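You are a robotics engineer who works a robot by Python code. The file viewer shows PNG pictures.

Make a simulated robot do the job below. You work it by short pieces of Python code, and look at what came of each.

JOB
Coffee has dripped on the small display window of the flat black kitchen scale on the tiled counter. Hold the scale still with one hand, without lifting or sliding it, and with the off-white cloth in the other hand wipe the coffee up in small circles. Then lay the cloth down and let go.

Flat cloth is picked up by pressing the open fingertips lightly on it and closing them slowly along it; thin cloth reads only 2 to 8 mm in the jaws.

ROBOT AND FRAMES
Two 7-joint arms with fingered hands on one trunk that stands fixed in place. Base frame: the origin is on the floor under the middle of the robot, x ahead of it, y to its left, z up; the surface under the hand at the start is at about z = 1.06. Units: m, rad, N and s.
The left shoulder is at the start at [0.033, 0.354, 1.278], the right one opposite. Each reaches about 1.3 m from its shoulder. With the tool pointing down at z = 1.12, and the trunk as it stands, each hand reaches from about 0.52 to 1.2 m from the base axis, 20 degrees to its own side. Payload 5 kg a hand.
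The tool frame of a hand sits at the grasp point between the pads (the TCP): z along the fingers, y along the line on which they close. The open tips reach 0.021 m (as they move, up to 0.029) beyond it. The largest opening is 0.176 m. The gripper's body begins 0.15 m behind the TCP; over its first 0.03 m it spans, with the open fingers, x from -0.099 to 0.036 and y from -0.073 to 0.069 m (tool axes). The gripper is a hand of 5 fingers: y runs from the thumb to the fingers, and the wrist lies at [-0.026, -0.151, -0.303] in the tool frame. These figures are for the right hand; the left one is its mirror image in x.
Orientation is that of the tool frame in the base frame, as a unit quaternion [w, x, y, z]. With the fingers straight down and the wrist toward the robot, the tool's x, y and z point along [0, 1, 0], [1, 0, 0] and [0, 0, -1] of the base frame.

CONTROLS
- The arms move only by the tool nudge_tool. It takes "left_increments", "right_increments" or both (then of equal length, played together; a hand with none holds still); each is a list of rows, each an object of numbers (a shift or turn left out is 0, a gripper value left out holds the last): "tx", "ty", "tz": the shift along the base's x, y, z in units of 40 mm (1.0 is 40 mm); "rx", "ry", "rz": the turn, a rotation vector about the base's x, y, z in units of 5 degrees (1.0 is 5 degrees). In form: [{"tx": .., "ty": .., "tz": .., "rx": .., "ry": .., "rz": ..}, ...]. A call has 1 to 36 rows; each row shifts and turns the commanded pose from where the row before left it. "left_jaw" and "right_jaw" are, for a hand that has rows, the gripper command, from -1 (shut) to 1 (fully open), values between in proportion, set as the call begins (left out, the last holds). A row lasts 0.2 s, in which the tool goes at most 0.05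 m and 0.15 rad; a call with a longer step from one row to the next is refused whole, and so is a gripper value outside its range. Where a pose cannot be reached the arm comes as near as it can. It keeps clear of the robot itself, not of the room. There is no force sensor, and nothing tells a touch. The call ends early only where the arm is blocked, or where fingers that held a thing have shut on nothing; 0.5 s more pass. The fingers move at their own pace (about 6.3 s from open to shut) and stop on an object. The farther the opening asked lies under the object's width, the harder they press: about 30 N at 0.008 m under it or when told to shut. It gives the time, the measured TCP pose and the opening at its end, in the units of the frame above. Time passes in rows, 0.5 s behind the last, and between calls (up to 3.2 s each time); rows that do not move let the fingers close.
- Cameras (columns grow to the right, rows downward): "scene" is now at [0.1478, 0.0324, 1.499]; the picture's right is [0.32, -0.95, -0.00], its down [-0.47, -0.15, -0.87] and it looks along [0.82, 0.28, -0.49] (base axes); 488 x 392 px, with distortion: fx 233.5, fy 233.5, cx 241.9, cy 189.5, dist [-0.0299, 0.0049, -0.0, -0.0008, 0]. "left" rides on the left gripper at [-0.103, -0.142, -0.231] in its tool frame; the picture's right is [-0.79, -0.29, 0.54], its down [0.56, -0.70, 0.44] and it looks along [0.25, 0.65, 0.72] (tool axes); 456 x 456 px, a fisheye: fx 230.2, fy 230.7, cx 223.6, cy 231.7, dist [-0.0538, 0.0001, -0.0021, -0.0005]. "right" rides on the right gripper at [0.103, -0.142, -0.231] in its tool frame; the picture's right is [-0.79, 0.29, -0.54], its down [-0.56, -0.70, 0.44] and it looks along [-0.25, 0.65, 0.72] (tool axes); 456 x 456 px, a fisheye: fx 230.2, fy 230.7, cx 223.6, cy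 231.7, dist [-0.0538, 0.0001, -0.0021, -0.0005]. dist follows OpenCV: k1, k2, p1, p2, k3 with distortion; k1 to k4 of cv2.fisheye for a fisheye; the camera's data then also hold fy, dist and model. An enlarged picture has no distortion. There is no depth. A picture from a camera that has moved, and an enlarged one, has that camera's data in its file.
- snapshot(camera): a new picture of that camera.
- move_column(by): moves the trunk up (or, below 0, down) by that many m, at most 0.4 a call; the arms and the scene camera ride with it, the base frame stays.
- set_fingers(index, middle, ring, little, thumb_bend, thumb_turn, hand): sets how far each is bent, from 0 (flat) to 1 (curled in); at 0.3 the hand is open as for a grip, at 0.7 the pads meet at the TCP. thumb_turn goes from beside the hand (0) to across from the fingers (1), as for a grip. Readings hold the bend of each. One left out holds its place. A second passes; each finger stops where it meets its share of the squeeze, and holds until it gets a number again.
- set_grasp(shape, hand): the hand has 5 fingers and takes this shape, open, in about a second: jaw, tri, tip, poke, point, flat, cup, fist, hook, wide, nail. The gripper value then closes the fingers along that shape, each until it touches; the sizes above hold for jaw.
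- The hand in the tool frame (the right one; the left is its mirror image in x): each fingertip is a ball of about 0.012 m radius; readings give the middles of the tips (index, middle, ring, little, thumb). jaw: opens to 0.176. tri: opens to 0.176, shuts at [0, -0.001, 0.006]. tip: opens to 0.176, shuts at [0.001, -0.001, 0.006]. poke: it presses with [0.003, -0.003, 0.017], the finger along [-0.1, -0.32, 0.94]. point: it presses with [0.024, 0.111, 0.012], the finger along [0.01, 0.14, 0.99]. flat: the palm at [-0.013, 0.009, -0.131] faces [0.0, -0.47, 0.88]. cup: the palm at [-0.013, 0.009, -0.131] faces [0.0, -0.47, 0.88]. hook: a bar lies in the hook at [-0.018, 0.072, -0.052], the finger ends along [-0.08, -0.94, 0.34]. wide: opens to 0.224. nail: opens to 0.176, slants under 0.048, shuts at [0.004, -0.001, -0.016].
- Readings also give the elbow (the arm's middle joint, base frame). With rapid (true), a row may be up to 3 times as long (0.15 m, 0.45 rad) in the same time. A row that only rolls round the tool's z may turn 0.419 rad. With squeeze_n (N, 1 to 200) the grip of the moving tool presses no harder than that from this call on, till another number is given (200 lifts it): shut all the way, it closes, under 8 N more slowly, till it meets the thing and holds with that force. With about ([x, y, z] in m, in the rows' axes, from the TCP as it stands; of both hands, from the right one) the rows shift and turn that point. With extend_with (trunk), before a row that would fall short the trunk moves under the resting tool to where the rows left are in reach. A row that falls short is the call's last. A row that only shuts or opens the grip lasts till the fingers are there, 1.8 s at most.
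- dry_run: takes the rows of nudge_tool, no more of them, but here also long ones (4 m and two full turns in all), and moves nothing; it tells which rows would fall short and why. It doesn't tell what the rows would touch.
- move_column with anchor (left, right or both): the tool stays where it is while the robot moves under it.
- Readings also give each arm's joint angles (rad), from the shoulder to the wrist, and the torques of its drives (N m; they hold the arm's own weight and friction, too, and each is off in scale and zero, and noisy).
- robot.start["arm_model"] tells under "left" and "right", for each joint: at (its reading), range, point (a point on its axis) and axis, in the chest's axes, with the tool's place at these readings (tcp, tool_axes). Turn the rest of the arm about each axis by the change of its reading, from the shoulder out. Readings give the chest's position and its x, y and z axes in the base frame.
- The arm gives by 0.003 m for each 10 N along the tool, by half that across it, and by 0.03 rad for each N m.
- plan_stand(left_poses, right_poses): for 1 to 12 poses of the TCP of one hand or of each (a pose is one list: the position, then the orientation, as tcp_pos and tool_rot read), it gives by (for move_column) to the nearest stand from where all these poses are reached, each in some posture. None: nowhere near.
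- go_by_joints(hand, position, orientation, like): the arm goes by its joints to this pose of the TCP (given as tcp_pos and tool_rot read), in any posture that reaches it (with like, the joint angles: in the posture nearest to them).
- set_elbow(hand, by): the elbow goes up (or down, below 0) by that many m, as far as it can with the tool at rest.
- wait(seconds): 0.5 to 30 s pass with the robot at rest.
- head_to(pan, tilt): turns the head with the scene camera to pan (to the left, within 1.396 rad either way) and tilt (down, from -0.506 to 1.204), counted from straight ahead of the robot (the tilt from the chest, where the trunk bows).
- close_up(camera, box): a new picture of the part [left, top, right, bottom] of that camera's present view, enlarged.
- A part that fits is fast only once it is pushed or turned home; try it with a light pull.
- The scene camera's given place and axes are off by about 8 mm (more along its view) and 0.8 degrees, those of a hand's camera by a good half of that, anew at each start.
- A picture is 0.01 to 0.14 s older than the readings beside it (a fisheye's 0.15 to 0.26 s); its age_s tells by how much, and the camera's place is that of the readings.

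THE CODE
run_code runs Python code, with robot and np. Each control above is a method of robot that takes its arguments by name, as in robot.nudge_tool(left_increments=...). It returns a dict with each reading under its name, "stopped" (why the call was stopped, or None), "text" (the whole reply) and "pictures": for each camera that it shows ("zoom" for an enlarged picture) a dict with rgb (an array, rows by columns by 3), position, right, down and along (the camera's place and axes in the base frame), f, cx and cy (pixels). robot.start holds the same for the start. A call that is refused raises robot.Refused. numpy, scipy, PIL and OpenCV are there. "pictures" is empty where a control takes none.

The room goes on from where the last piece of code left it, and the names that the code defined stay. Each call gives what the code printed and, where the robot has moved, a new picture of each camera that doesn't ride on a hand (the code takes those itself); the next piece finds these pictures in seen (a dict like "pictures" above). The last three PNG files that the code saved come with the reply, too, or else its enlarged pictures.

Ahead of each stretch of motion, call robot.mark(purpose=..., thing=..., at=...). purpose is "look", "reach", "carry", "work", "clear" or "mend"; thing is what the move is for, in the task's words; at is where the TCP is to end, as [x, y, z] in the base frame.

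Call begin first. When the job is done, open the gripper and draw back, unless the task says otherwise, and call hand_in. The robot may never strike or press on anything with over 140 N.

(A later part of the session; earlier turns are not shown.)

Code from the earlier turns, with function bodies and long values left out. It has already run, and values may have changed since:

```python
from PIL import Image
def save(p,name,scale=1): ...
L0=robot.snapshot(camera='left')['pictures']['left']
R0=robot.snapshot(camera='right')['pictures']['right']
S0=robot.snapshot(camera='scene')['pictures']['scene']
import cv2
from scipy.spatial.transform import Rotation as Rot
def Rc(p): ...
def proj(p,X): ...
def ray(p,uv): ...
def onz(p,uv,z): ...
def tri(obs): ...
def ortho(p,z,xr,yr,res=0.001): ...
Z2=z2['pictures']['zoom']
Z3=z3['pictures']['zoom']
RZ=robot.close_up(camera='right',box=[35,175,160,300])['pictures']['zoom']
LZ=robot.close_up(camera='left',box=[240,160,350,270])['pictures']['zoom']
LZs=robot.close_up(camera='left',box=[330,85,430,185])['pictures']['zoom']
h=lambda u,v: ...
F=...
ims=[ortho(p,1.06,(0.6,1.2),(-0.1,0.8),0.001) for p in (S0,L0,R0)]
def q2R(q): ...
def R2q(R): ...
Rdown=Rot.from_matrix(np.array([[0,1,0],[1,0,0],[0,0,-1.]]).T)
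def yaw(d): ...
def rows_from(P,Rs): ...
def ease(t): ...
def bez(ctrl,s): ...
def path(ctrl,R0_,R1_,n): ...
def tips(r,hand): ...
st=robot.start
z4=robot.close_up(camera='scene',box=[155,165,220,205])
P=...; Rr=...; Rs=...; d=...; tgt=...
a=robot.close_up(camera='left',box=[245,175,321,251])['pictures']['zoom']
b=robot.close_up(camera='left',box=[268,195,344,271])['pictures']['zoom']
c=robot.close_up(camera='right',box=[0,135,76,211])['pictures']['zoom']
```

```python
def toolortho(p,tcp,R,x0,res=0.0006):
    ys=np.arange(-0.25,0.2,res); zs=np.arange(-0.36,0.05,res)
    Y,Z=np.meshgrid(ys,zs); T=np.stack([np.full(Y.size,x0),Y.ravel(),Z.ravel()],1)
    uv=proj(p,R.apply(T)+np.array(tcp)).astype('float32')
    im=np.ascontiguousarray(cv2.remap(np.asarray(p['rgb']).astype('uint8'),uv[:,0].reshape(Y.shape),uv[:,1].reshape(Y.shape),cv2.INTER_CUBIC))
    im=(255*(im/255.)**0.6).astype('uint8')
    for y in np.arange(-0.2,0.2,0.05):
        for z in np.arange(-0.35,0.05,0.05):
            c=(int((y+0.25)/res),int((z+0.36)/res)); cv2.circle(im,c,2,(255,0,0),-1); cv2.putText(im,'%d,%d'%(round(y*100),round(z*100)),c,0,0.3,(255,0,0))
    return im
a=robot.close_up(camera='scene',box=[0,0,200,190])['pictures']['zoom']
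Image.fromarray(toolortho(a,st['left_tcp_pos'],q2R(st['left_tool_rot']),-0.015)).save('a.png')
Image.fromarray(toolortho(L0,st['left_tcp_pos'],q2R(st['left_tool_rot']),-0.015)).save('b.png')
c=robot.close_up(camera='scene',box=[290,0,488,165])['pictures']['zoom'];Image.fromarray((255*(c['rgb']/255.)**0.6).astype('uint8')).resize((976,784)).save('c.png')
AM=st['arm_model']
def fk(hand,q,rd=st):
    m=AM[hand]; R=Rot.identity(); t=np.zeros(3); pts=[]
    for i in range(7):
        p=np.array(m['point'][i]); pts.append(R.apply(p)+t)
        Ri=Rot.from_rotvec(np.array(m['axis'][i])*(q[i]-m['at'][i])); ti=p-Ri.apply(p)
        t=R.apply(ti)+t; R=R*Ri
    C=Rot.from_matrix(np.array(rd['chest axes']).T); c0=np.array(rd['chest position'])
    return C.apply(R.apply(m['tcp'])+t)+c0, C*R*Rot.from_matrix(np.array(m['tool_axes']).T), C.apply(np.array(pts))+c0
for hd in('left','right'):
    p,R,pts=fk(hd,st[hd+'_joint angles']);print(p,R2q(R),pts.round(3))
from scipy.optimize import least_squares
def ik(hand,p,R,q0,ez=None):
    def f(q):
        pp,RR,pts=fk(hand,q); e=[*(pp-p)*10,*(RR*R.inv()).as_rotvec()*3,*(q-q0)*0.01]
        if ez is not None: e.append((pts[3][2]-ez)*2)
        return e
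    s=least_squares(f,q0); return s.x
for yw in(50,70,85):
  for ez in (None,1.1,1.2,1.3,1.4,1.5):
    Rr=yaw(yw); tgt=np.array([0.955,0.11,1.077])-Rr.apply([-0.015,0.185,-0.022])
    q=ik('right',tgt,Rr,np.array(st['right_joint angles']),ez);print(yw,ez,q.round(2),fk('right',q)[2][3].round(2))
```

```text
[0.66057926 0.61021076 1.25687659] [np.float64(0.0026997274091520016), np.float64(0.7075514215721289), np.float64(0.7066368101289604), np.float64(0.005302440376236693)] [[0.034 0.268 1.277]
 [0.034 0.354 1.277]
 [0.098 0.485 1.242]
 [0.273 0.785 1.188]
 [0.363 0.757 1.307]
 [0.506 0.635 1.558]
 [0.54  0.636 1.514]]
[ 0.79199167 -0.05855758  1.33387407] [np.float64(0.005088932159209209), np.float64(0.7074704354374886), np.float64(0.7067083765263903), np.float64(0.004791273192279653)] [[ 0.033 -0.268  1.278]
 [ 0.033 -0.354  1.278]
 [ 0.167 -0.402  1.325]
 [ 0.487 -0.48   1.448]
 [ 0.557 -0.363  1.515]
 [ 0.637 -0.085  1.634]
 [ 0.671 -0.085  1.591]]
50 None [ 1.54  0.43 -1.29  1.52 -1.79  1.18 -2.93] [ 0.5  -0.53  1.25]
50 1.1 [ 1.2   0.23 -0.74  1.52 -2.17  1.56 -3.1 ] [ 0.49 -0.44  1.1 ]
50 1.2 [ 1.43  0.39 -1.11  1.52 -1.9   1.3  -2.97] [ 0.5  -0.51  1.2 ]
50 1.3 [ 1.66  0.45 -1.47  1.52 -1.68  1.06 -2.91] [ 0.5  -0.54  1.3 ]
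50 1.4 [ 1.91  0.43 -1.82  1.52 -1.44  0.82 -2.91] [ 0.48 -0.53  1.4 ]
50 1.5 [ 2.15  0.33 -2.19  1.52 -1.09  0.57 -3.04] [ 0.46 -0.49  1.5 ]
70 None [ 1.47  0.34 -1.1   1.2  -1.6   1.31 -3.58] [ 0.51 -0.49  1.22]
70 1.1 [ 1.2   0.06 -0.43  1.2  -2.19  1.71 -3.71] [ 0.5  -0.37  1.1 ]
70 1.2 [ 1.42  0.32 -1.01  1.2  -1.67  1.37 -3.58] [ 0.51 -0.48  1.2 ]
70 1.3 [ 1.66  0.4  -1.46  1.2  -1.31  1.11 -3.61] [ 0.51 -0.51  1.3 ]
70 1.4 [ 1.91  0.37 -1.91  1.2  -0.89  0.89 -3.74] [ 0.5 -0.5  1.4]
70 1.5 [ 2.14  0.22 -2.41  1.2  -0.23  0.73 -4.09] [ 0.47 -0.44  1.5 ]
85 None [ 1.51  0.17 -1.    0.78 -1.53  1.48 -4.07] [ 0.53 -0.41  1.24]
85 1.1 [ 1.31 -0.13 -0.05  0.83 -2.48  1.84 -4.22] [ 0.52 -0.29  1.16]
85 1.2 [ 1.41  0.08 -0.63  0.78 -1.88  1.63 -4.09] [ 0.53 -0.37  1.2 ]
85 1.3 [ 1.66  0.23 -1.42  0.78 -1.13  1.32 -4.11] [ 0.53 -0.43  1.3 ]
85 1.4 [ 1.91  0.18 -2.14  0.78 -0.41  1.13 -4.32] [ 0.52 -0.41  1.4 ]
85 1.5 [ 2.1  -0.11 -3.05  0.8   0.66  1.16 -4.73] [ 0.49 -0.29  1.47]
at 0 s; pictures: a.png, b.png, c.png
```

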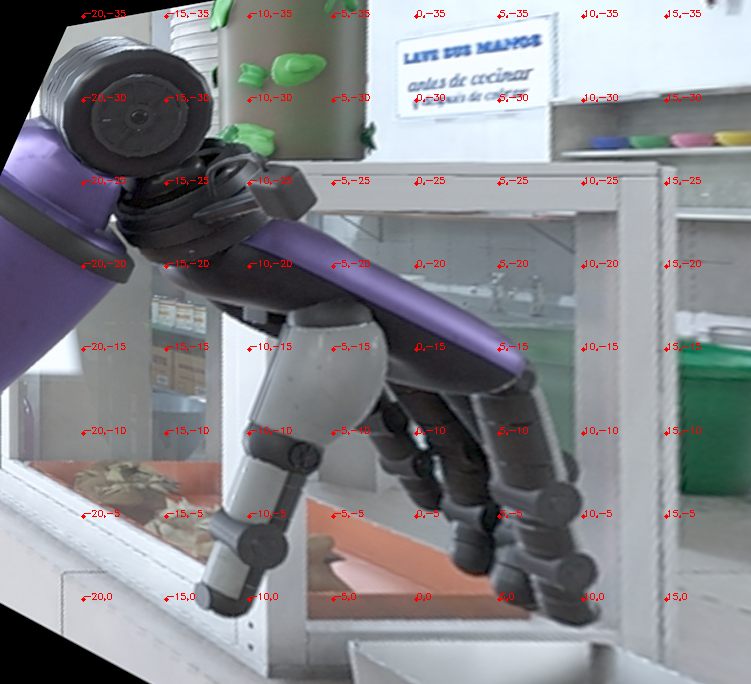

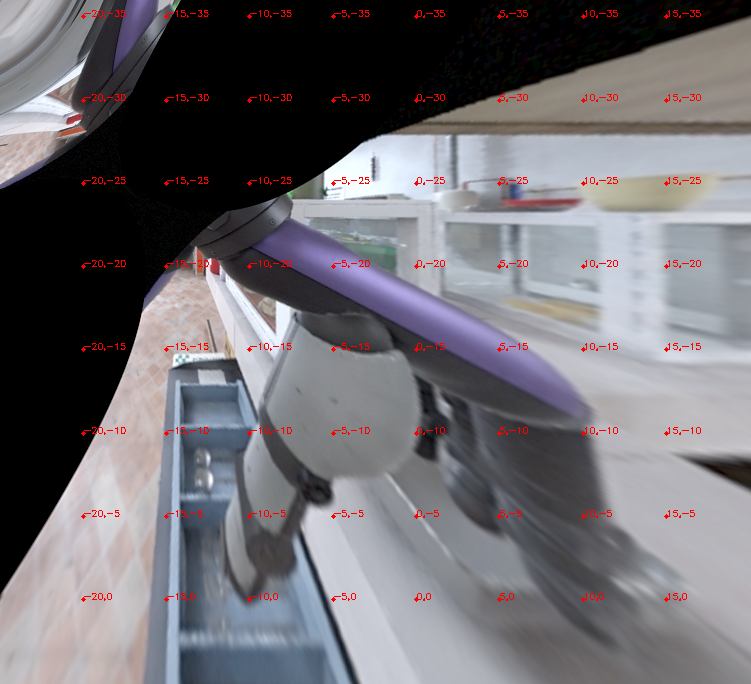

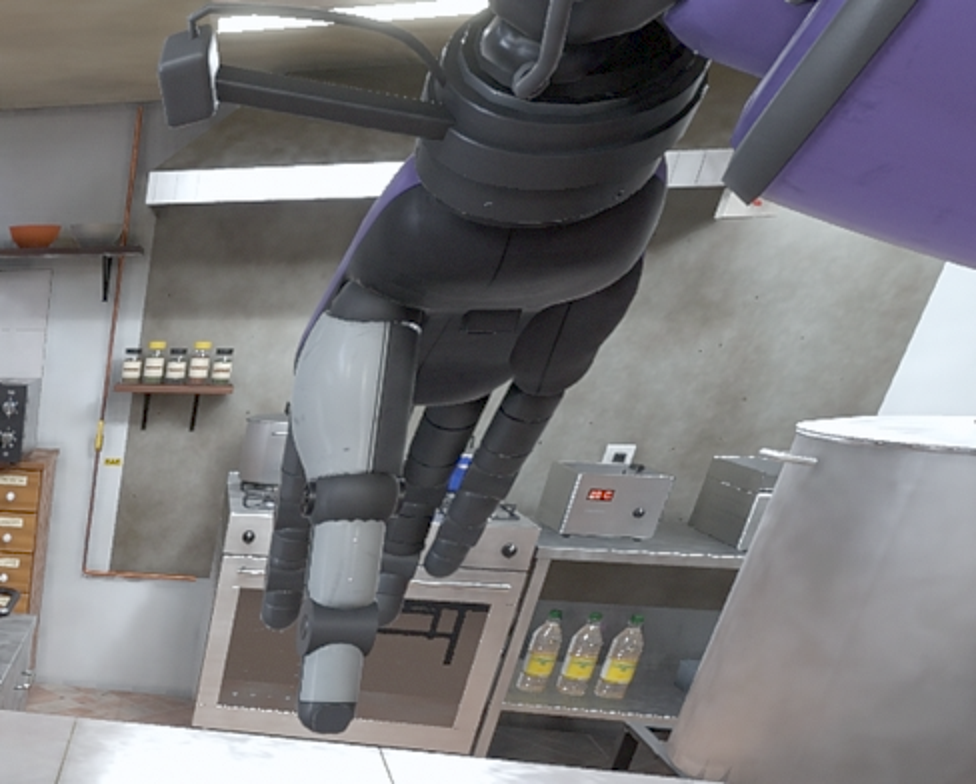

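```python
def caps(shape):
    C=[((0.008,0.04,-0.135),(0,-0.1,-0.21),0.028),((-0.06,0.03,-0.14),(-0.04,-0.1,-0.21),0.03),((0.103,-0.142,-0.231),(0.11,-0.16,-0.25),0.025),((-0.026,-0.12,-0.23),(-0.026,-0.151,-0.303),0.06)]
    if shape=='shut':
        C+=[((0.018,0.05,-0.12),(0.014,0.055,-0.055),0.016),((0.014,0.055,-0.055),(0.01,0.014,0.007),0.014),((-0.015,0.055,-0.12),(-0.018,0.057,-0.055),0.016),((-0.048,0.055,-0.12),(-0.048,0.057,-0.055),0.016),
            ((0.012,-0.045,-0.15),(0.012,-0.045,-0.11),0.03),((0.005,-0.05,-0.08),(0,-0.016,0.005),0.016)]
    if shape=='jaw':
        C+=[((0.018,0.05,-0.12),(0.014,0.082,-0.058),0.016),((0.014,0.082,-0.058),(0.011,0.1,0.006),0.014),((0.012,-0.05,-0.15),(0.012,-0.06,-0.11),0.03),((0.005,-0.075,-0.085),(0,-0.102,0.004),0.016)]
    if shape=='flat':
        C+=[((0.018,0.05,-0.12),(0.022,0.178,-0.04),0.015),((0.025,-0.05,-0.17),(0.05,-0.02,-0.145),0.03),((0.05,-0.02,-0.145),(0.072,0.07,-0.09),0.015)]
    return C
def spheres(shape,hand,p,R):
    S=[]
    for a,b,r in caps(shape):
        for t in np.linspace(0,1,10):
            x=np.array(a)*(1-t)+np.array(b)*t
            if hand=='left': x=x*[-1,1,1]
            S.append([*(R.apply(x)+p),r])
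    return np.array(S)
def clear(A,B):
    D=np.linalg.norm(A[:,None,:3]-B[None,:,:3],axis=2)-A[:,None,3]-B[None,:,3]; i,j=np.unravel_index(D.argmin(),D.shape); return round(D.min(),3),int(i//10),int(j//10)
for shape,tip in(('jaw',[-0.019,0.1,0.007]),('flat',[-0.015,0.186,-0.034])):
  for yw,roll,pitch in[(45,0,0),(45,10,0),(45,0,15),(45,10,15),(45,20,0)]:
    Rr=yaw(yw)*Rot.from_euler('y',roll,degrees=True)*Rot.from_euler('x',-pitch,degrees=True); pr=np.array([0.96,0.097,1.089])-Rr.apply(tip)
    B=spheres(shape,'right',pr,Rr)
    print(shape,yw,roll,pitch,pr.round(3),[clear(spheres('shut','left',np.array([0.805,0.15,1.098]),yaw(ly)),B) for ly in(0,-15,-30,-45)])
```

```text
jaw 45 0 0 [0.876 0.04  1.096] [(np.float64(-0.0), 2, 2), (np.float64(0.025), 4, 0), (np.float64(0.024), 0, 0), (np.float64(0.022), 6, 0)]
jaw 45 10 0 [0.877 0.039 1.099] [(np.float64(0.047), 2, 2), (np.float64(0.048), 4, 4), (np.float64(0.047), 6, 4), (np.float64(0.037), 7, 4)]
jaw 45 0 15 [0.877 0.041 1.07 ] [(np.float64(0.032), 4, 4), (np.float64(0.026), 4, 4), (np.float64(0.024), 4, 4), (np.float64(0.024), 6, 4)]
jaw 45 10 15 [0.875 0.043 1.073] [(np.float64(0.044), 4, 4), (np.float64(0.041), 4, 4), (np.float64(0.041), 4, 4), (np.float64(0.036), 7, 4)]
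jaw 45 20 0 [0.878 0.037 1.102] [(np.float64(0.06), 4, 5), (np.float64(0.06), 4, 5), (np.float64(0.057), 6, 5), (np.float64(0.047), 7, 5)]
flat 45 0 0 [ 0.818 -0.024  1.055] [(np.float64(0.039), 4, 4), (np.float64(0.028), 5, 6), (np.float64(0.014), 4, 6), (np.float64(0.0), 4, 6)]
flat 45 10 0 [ 0.814 -0.02   1.058] [(np.float64(0.043), 4, 4), (np.float64(0.03), 4, 6), (np.float64(0.015), 4, 6), (np.float64(0.003), 4, 6)]
flat 45 0 15 [ 0.829 -0.013  1.008] [(np.float64(0.044), 5, 6), (np.float64(0.037), 5, 6), (np.float64(0.029), 5, 6), (np.float64(0.021), 5, 6)]
flat 45 10 15 [ 0.819 -0.003  1.012] [(np.float64(0.048), 4, 4), (np.float64(0.039), 5, 6), (np.float64(0.029), 5, 6), (np.float64(0.018), 4, 6)]
flat 45 20 0 [ 0.81  -0.016  1.062] [(np.float64(0.047), 4, 4), (np.float64(0.034), 4, 6), (np.float64(0.021), 4, 6), (np.float64(0.011), 4, 6)]
at 0 s; pictures: none, as the robot has not moved
```

```python
Rhold=yaw(45)*Rot.from_euler('y',14,degrees=True)
hold=np.array([0.953,0.104,1.077+0.012])-Rhold.apply([-0.019,0.1,0.0072])
print(hold, (Rhold.apply(st['right_fingertips'])+hold).round(3))
hov=hold+[0,0,0.012]
p0=np.array(st['right_tcp_pos'])
P,Rs=path([p0,hov+[0,0,0.09],hov],q2R(st['right_tool_rot']),Rhold,14)
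rows=rows_from(P,Rs)
d=robot.dry_run(right_increments=rows+[dict(tz=-0.5)]);print(d['text'])
def show(r,hands=('left','right')):
    print('t',r['time_s'],'stopped',r['stopped'])
    for hd in hands:
        print(hd,r[hd+'_tcp_pos'],r[hd+'_tool_rot'],'open',r[hd+'_opening'],'bend',r[hd+'_bend']);print('  q',r[hd+'_joint angles'],'tau',r[hd+'_joint torques']);print('  tool tips',r[hd+'_fingertips']);print('  tips',tips(r,hd).tolist())
if 'every row is in reach' in d['text']:
    robot.mark(purpose='reach',thing='kitchen scale',at=[float(v) for v in hold])
    r1=robot.nudge_tool(right_increments=rows);show(r1);print(r1['pictures'].keys())
    R1=robot.snapshot(camera='right')['pictures']['right'];save(R1,'a.png',2)
    Zs1=robot.close_up(camera='scene',box=[235,155,315,220])['pictures']['zoom'];save(Zs1,'b.png',2)
    Ls1=robot.close_up(camera='left',box=[330,85,430,185])['pictures']['zoom'];save(Ls1,'c.png',2)
```

```text
[0.87048504 0.04509361 1.10058265] [[ 0.932  0.124  1.098]
 [ 0.953  0.104  1.088]
 [ 0.974  0.083  1.089]
 [ 0.997  0.057  1.114]
 [ 0.798 -0.026  1.097]]
every row is in reach
right fingertips at the last pose, as now bent (base frame): [[0.932, 0.123, 1.091], [0.952, 0.103, 1.082], [0.974, 0.083, 1.082], [0.996, 0.056, 1.107], [0.797, -0.026, 1.09]]
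t 4.0 stopped None
left [0.6782, 0.6095, 1.2474] [-0.002, 0.707, 0.707, 0.0] open 0.1754 bend [0.3, 0.3, 0.3, 0.3, 0.3, 0.97]
  q [1.126, 1.056, -0.22, 1.904, 1.18, -1.936, 0.422] tau [53.35, 20.76, 31.32, 8.42, -1.53, 4.56, -0.03]
  tool tips [[-0.0112, 0.0996, 0.0055], [0.0187, 0.0998, 0.0068], [0.0478, 0.101, -0.0001], [0.0755, 0.0982, -0.0321], [-0.0003, -0.1012, 0.0044]]
  tips [[0.7778, 0.5983, 1.2416], [0.778, 0.6282, 1.2404], [0.7792, 0.6573, 1.2473], [0.7765, 0.6849, 1.2794], [0.577, 0.6092, 1.2433]]
right [0.8691, 0.0445, 1.1144] [-0.112, 0.382, 0.916, 0.047] open 0.1757 bend [0.3, 0.3, 0.3, 0.3, 0.3, 0.97]
  q [1.578, 0.286, -1.19, 1.255, -1.637, 1.22, -2.915] tau [78.69, -2.19, 27.72, 1.93, 0.47, -6.04, -0.92]
  tool tips [[0.0114, 0.0999, 0.0051], [-0.0191, 0.1, 0.0077], [-0.0481, 0.1004, 0.0001], [-0.0751, 0.0977, -0.0323], [0.0004, -0.1014, 0.0043]]
  tips [[0.9314, 0.1235, 1.1123], [0.9519, 0.103, 1.1024], [0.9733, 0.082, 1.1028], [0.9953, 0.0559, 1.1277], [0.796, -0.0258, 1.1103]]
dict_keys([])
at 4 s; pictures: scene, a.png, b.png, c.png
```

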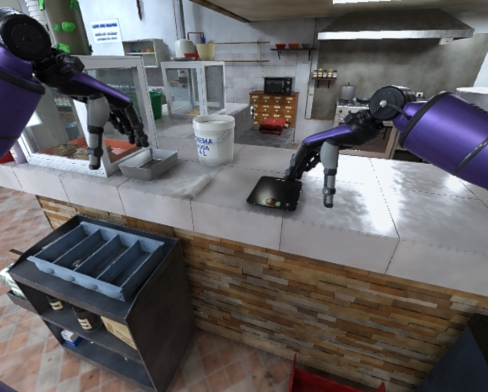

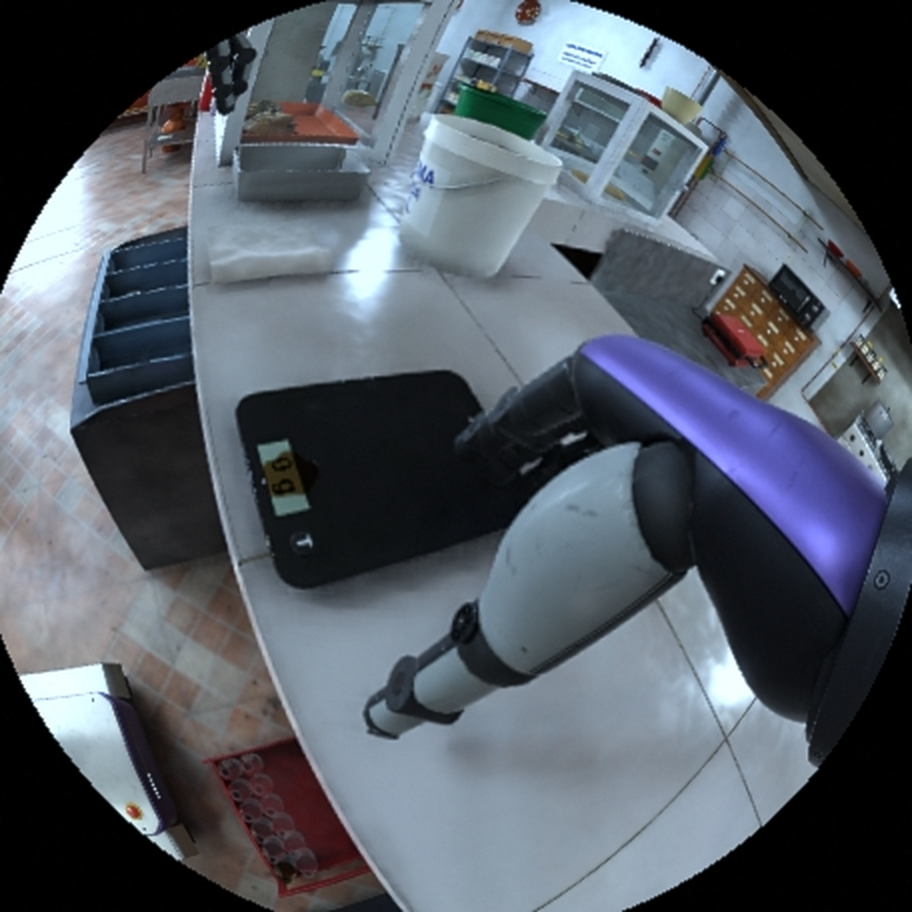

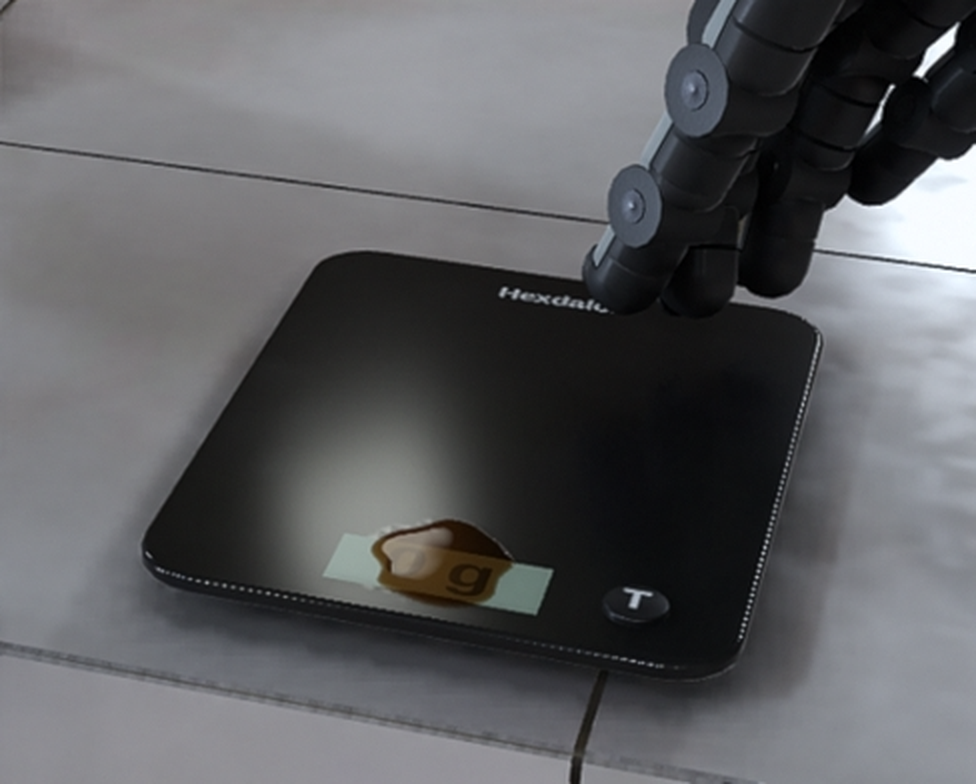

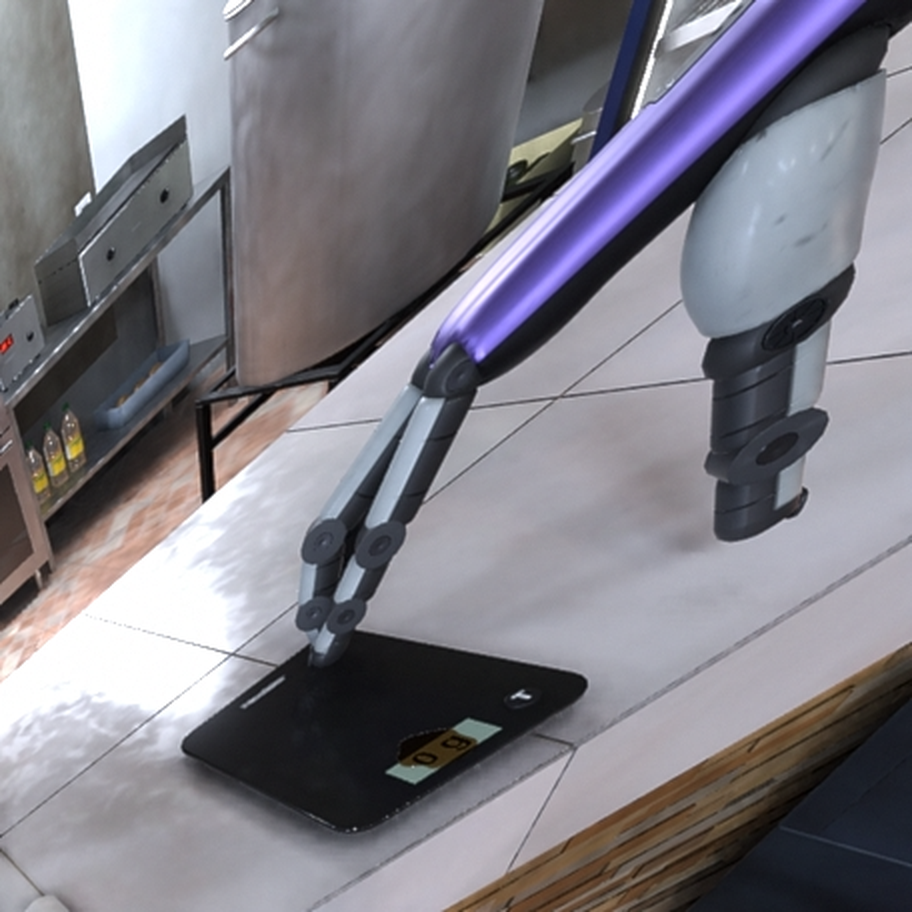

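```python
RZ1=robot.close_up(camera='right',box=[105,170,265,330])['pictures']['zoom']
def jac(hand,q,pt=None):
    q=np.array(q,float);p,R,_=fk(hand,q);J=np.zeros((6,7))
    for i in range(7):
        dq=q.copy();dq[i]+=1e-5;p2,R2,_=fk(hand,dq)
        o=np.zeros(3) if pt is None else np.array(pt)
        J[:3,i]=(p2+R2.apply(o)-p-R.apply(o))/1e-5;J[3:,i]=(R2*R.inv()).as_rotvec()/1e-5
    return J
def force(ra,rb,hand,pt=None):
    J=jac(hand,rb[hand+'_joint angles'],pt)[:3]; dt=np.array(rb[hand+'_joint torques'])-np.array(ra[hand+'_joint torques'])
    return (-np.linalg.lstsq(J.T,dt,rcond=None)[0]).round(1)
r2=robot.nudge_tool(right_increments=[dict(tz=-v/40) for v in(5,4,3,2.5,2)]);show(r2,['right']);print(force(r1,r2,'right',[-0.03,0.1,0.01]))
RZ2=robot.close_up(camera='right',box=[105,170,265,330])['pictures']['zoom'];save(RZ2,'a.png',2)
Zs2=robot.close_up(camera='scene',box=[235,155,315,220])['pictures']['zoom'];save(Zs2,'b.png',2)
```

```text
t 5.3 stopped None
right [0.8693, 0.0436, 1.102] [-0.107, 0.381, 0.916, 0.056] open 0.175 bend [0.3, 0.3, 0.3, 0.3, 0.3, 0.97]
  q [1.557, 0.3, -1.194, 1.281, -1.655, 1.189, -2.909] tau [73.51, -3.72, 22.28, 0.86, 0.26, -5.0, -0.96]
  tool tips [[0.0114, 0.0999, 0.0051], [-0.0189, 0.1004, 0.0062], [-0.0481, 0.1004, 0.0001], [-0.0751, 0.0977, -0.0323], [0.0004, -0.1014, 0.0043]]
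  tips [[0.9317, 0.1226, 1.1019], [0.9527, 0.1023, 1.0936], [0.9737, 0.0812, 1.0925], [0.9953, 0.0548, 1.1175], [0.7963, -0.0266, 1.0958]]
[-2.2 -2.7  7. ]
at 5 s; pictures: scene, a.png, b.png
```

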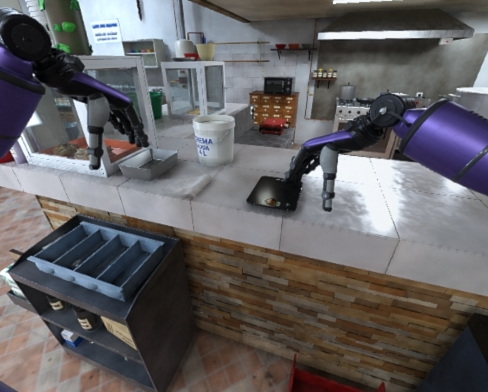

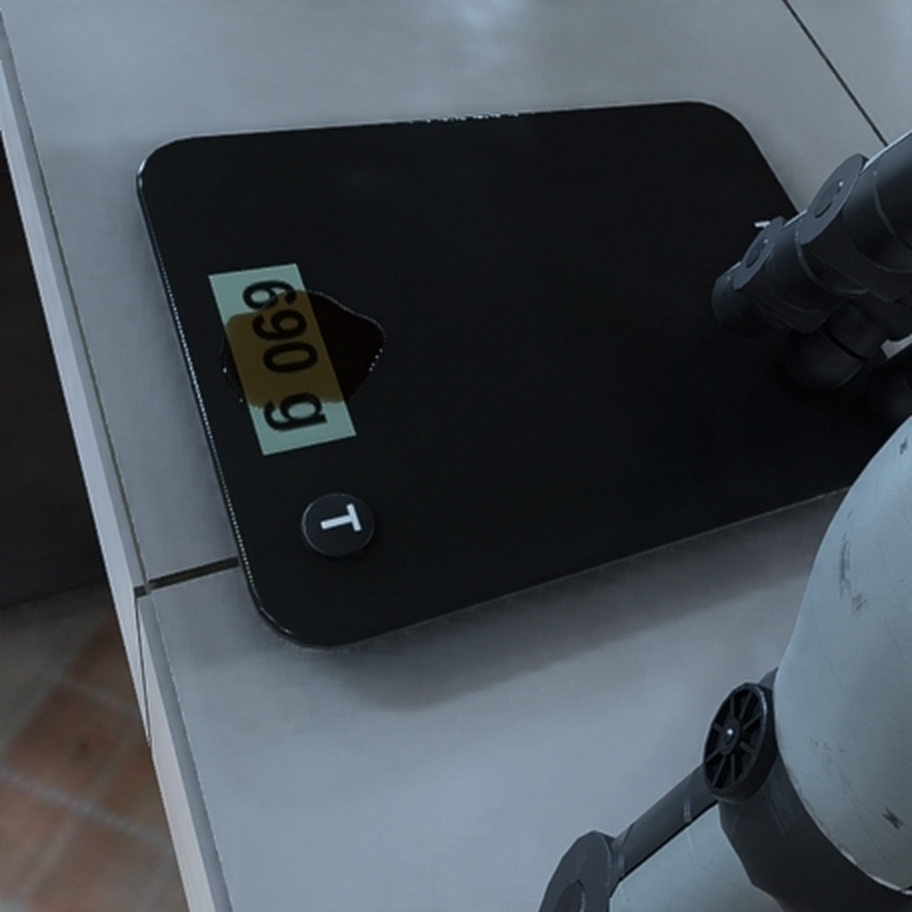

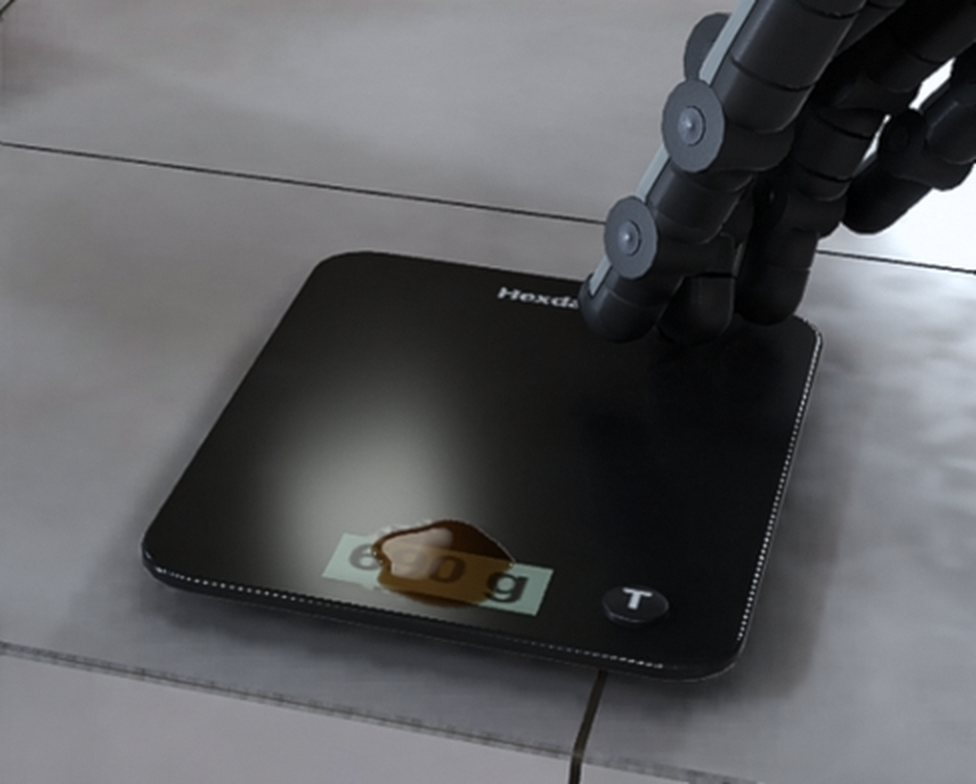

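```python
print(tri([(RZ,h(391,508)),(RZ2,h(297,264))]),tri([(RZ,h(489,634)),(RZ2,h(263,454))]),tri([(RZ,h(471,741)),(RZ2,h(147,586))]),tri([(RZ,h(571,637)),(RZ2,h(339,520))]))
p0=np.array(r2['left_tcp_pos']);hv=np.array([0.847,0.472,1.116])
P,Rs=path([p0,hv+[-0.01,0.0,0.10],hv],Rdown,Rdown,18)
rows=rows_from(P,Rs)
d=robot.dry_run(left_increments=rows);print(d['text'])
if 'every row is in reach' in d['text']:
    robot.mark(purpose='reach',thing='off-white cloth',at=[0.847,0.472,1.085])
    r3=robot.nudge_tool(left_increments=rows,left_jaw=-0.25);show(r3)
    L3=robot.snapshot(camera='left')['pictures']['left'];save(L3,'a.png',2)
    save(robot.close_up(camera='scene',box=[145,145,230,213])['pictures']['zoom'],'b.png',2)
    save(robot.close_up(camera='right',box=[90,70,185,165])['pictures']['zoom'],'c.png',2)
```

```text
(array([0.8111, 0.1789, 1.0771]), [0.0003, 0.0003]) (array([0.7856, 0.1183, 1.0777]), [0.0002, 0.0002]) (array([0.7528, 0.0996, 1.0573]), [0.0001, 0.0001]) (array([0.7977, 0.0928, 1.0811]), [0.0006, 0.0006])
every row is in reach
left fingertips at the last pose, as now bent (base frame): [[0.946, 0.462, 1.111], [0.946, 0.492, 1.11], [0.947, 0.521, 1.117], [0.944, 0.548, 1.149], [0.745, 0.473, 1.113]]
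t 10.0 stopped None
left [0.8463, 0.4726, 1.1164] [-0.002, 0.707, 0.708, 0.001] open 0.066 bend [0.55, 0.55, 0.55, 0.55, 0.55, 1.0]
  q [1.206, 0.846, -0.644, 1.744, 0.951, -1.656, 0.546] tau [69.3, 13.48, 37.4, 14.35, -2.23, 4.15, -0.16]
  tool tips [[-0.0095, 0.045, 0.0065], [0.0192, 0.0448, 0.0072], [0.0485, 0.0456, 0.0005], [0.0742, 0.0497, -0.0206], [0.0, -0.0473, 0.005]]
  tips [[0.8913, 0.4632, 1.1098], [0.8911, 0.4919, 1.1092], [0.8918, 0.5212, 1.116], [0.8959, 0.5468, 1.1372], [0.799, 0.4726, 1.1115]]
right [0.8691, 0.0436, 1.1019] [-0.106, 0.379, 0.917, 0.057] open 0.1757 bend [0.3, 0.3, 0.3, 0.3, 0.31, 0.97]
  q [1.553, 0.302, -1.194, 1.285, -1.655, 1.183, -2.913] tau [74.79, -2.04, 23.05, 0.77, 0.23, -4.38, -0.83]
  tool tips [[0.0114, 0.0999, 0.0051], [-0.0198, 0.1017, 0.0068], [-0.0481, 0.1004, 0.0001], [-0.0751, 0.0977, -0.0323], [0.0004, -0.1014, 0.0043]]
  tips [[0.9312, 0.1229, 1.1021], [0.9537, 0.1031, 1.0931], [0.9733, 0.0816, 1.0928], [0.995, 0.0552, 1.1178], [0.7964, -0.0269, 1.0954]]
at 10 s; pictures: scene, a.png, b.png, c.png
```

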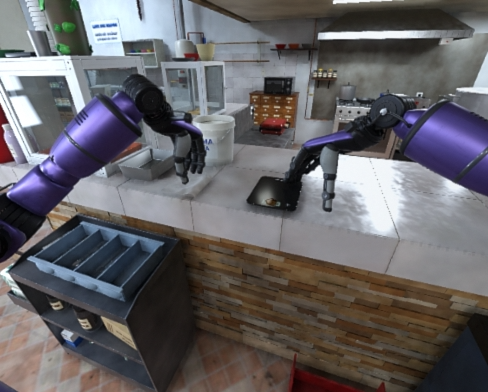

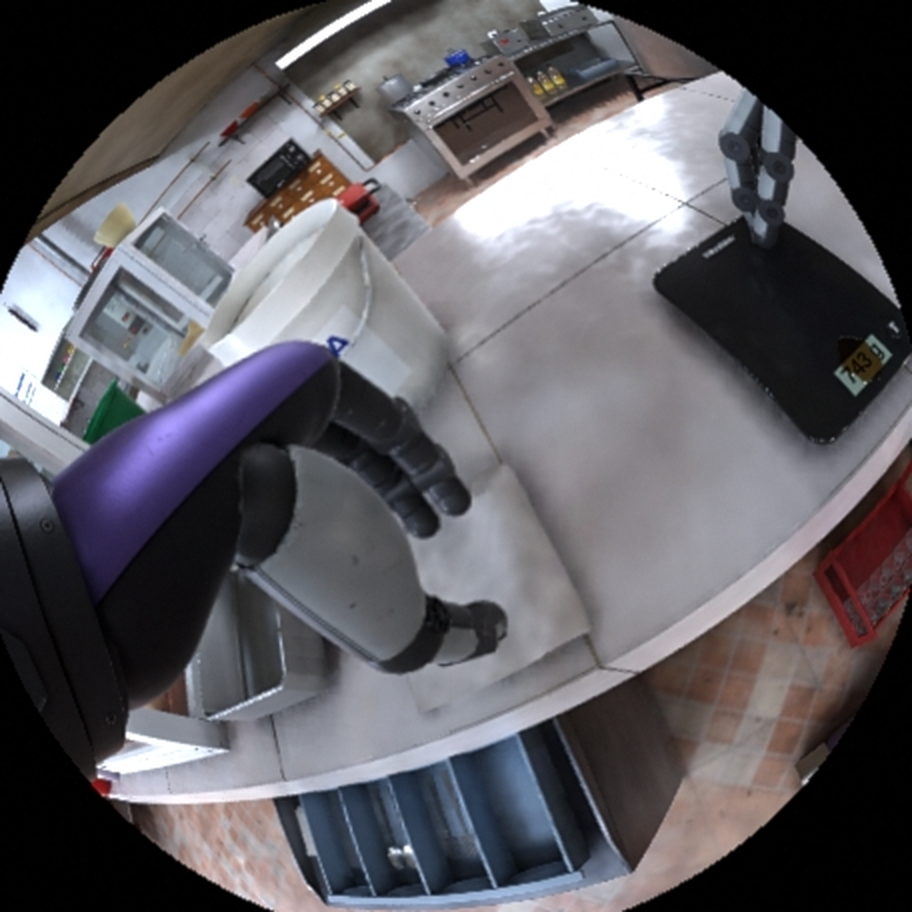

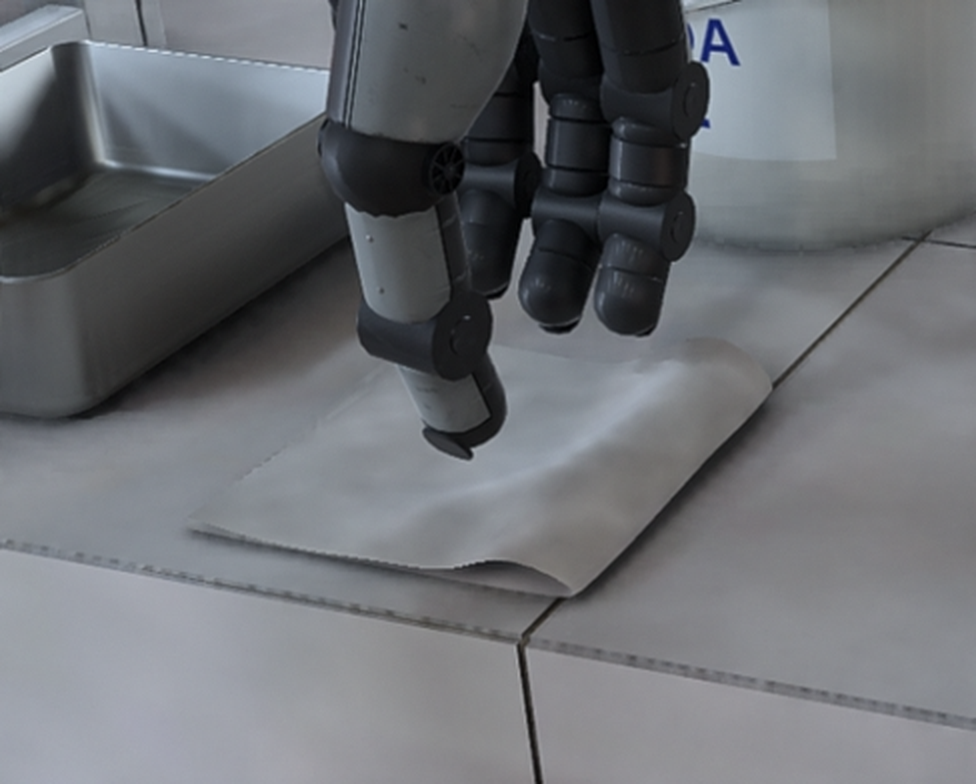

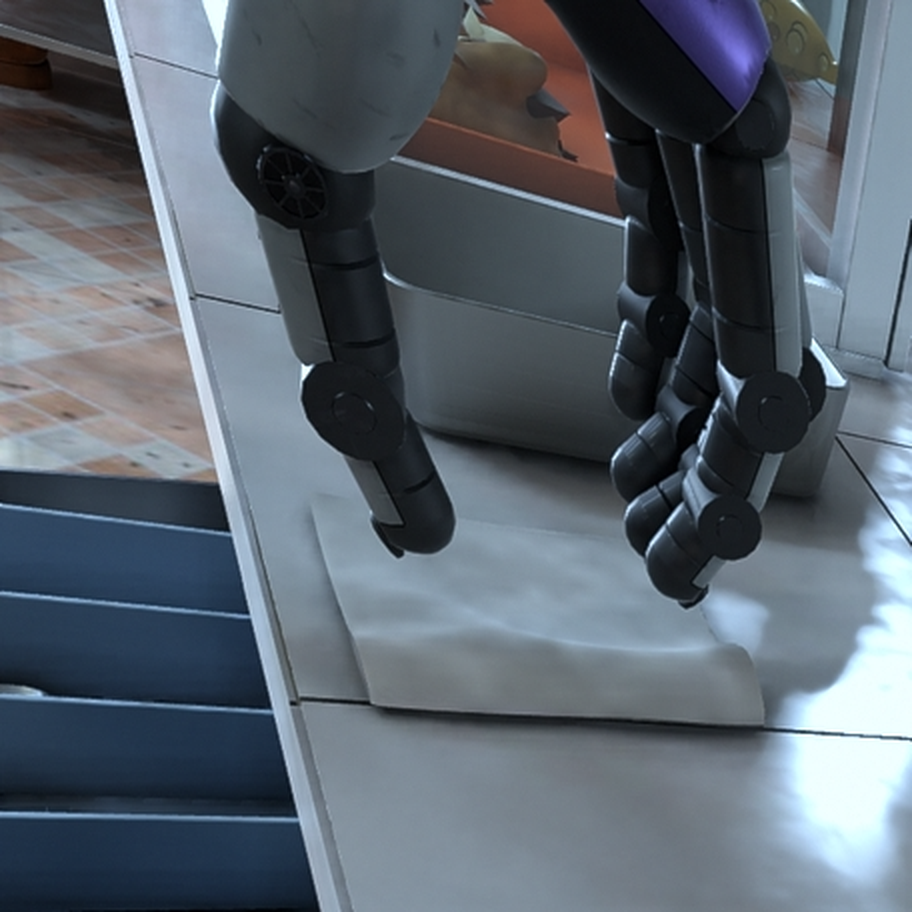

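```python
r4=robot.nudge_tool(left_increments=[dict(tz=-v/40) for v in(7,9,7,5,3,2)]);show(r4,['left']);print(force(r3,r4,'left'))
def views_cloth():
    save(robot.close_up(camera='left',box=[170,205,320,365])['pictures']['zoom'],'a.png',2)
    save(robot.close_up(camera='scene',box=[145,145,230,213])['pictures']['zoom'],'b.png',2)
    save(robot.close_up(camera='right',box=[90,70,185,165])['pictures']['zoom'],'c.png',2)
views_cloth()
```

```text
t 11.7 stopped None
left [0.8467, 0.4723, 1.0866] [0.0, 0.707, 0.707, 0.001] open 0.0663 bend [0.55, 0.55, 0.55, 0.55, 0.55, 1.0]
  q [1.162, 0.866, -0.66, 1.761, 0.939, -1.606, 0.562] tau [65.28, 13.28, 35.56, 14.16, -1.82, 3.63, -0.18]
  tool tips [[-0.0095, 0.045, 0.0065], [0.0192, 0.0448, 0.0072], [0.0485, 0.0456, 0.0005], [0.0742, 0.0497, -0.0206], [0.0, -0.0473, 0.005]]
  tips [[0.8917, 0.4628, 1.0802], [0.8915, 0.4915, 1.0795], [0.8923, 0.5208, 1.0862], [0.8964, 0.5465, 1.1074], [0.7994, 0.4723, 1.0815]]
[1.1 0.2 4.2]
at 12 s; pictures: scene, a.png, b.png, c.png
```

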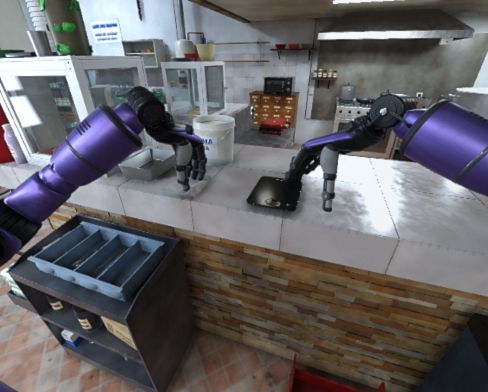

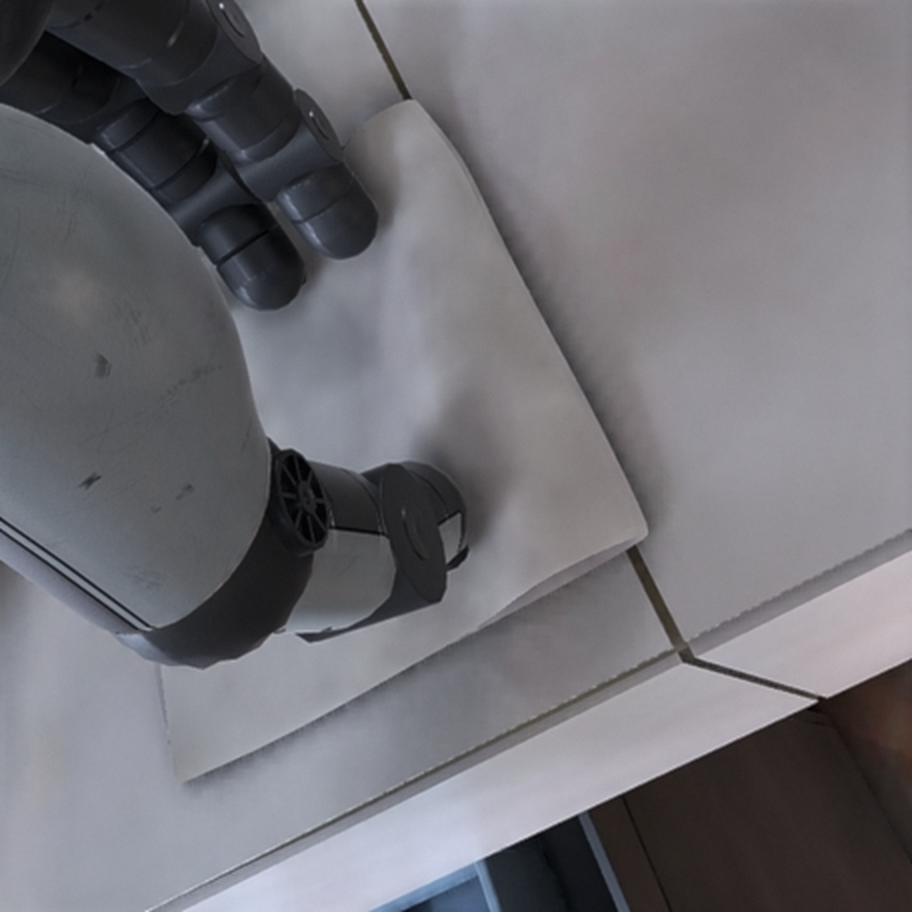

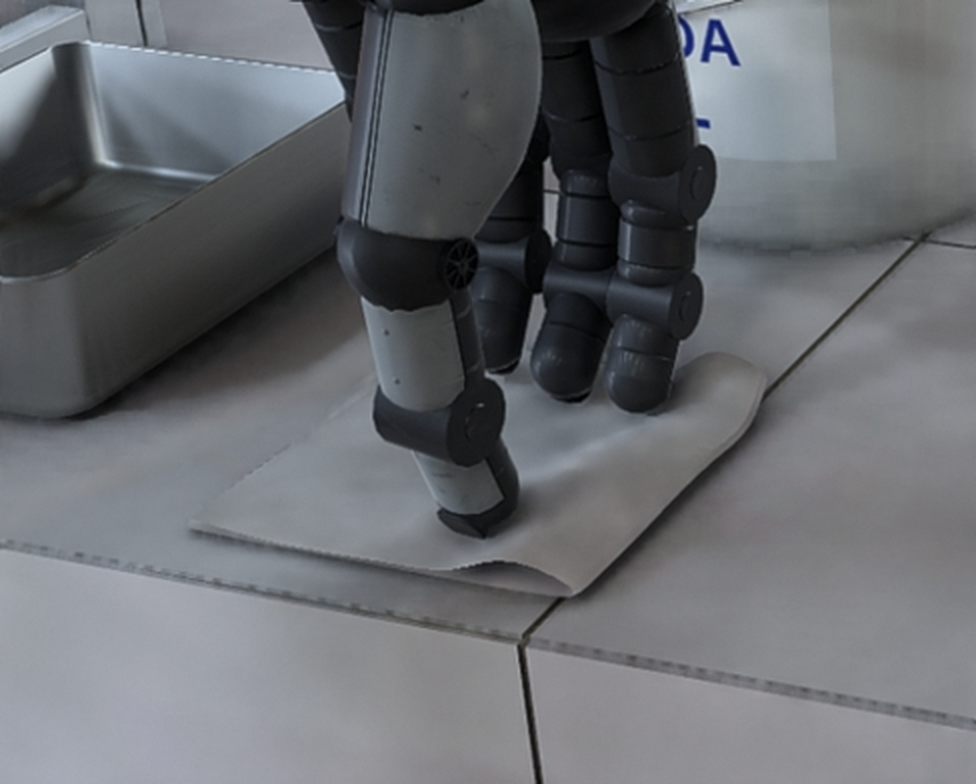

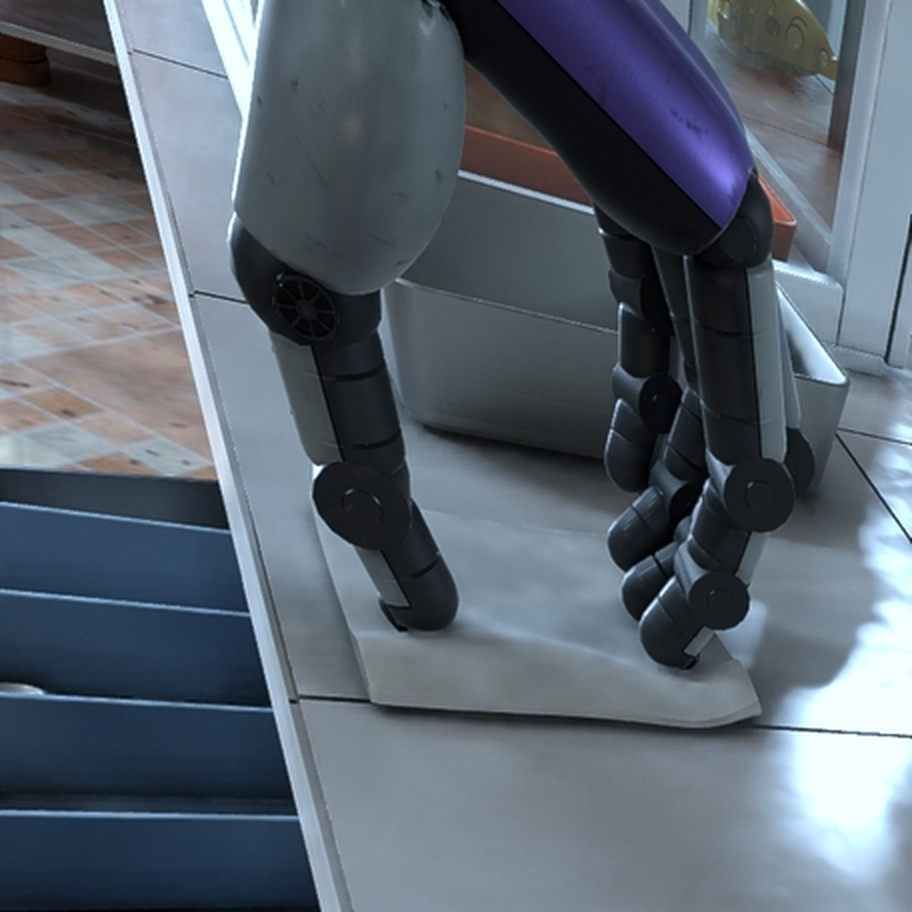

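```python
r5=robot.nudge_tool(left_increments=[dict(tz=-v/40) for v in(1,0.7,0.3,0,0,0,0,0,0,0,0,0,0)],left_jaw=-1);show(r5,['left']);print(force(r3,r5,'left'))
views_cloth()
```

```text
t 17.4 stopped None
left [0.8443, 0.473, 1.0854] [0.0, 0.708, 0.706, -0.001] open 0.0 bend [0.69, 0.7, 0.71, 0.71, 0.7, 1.0]
  q [1.162, 0.866, -0.658, 1.758, 0.944, -1.607, 0.56] tau [63.44, 13.97, 34.3, 12.67, -2.3, 3.09, -0.34]
  tool tips [[-0.0111, 0.007, 0.0076], [0.019, 0.0086, 0.0074], [0.0478, 0.0048, 0.0011], [0.0753, 0.0089, -0.0212], [-0.001, -0.017, 0.0062]]
  tips [[0.8513, 0.4619, 1.0778], [0.8529, 0.492, 1.078], [0.8492, 0.5208, 1.0842], [0.8534, 0.5483, 1.1065], [0.8273, 0.472, 1.0792]]
[-0.4 -1.2  7. ]
at 18 s; pictures: scene, a.png, b.png, c.png
```

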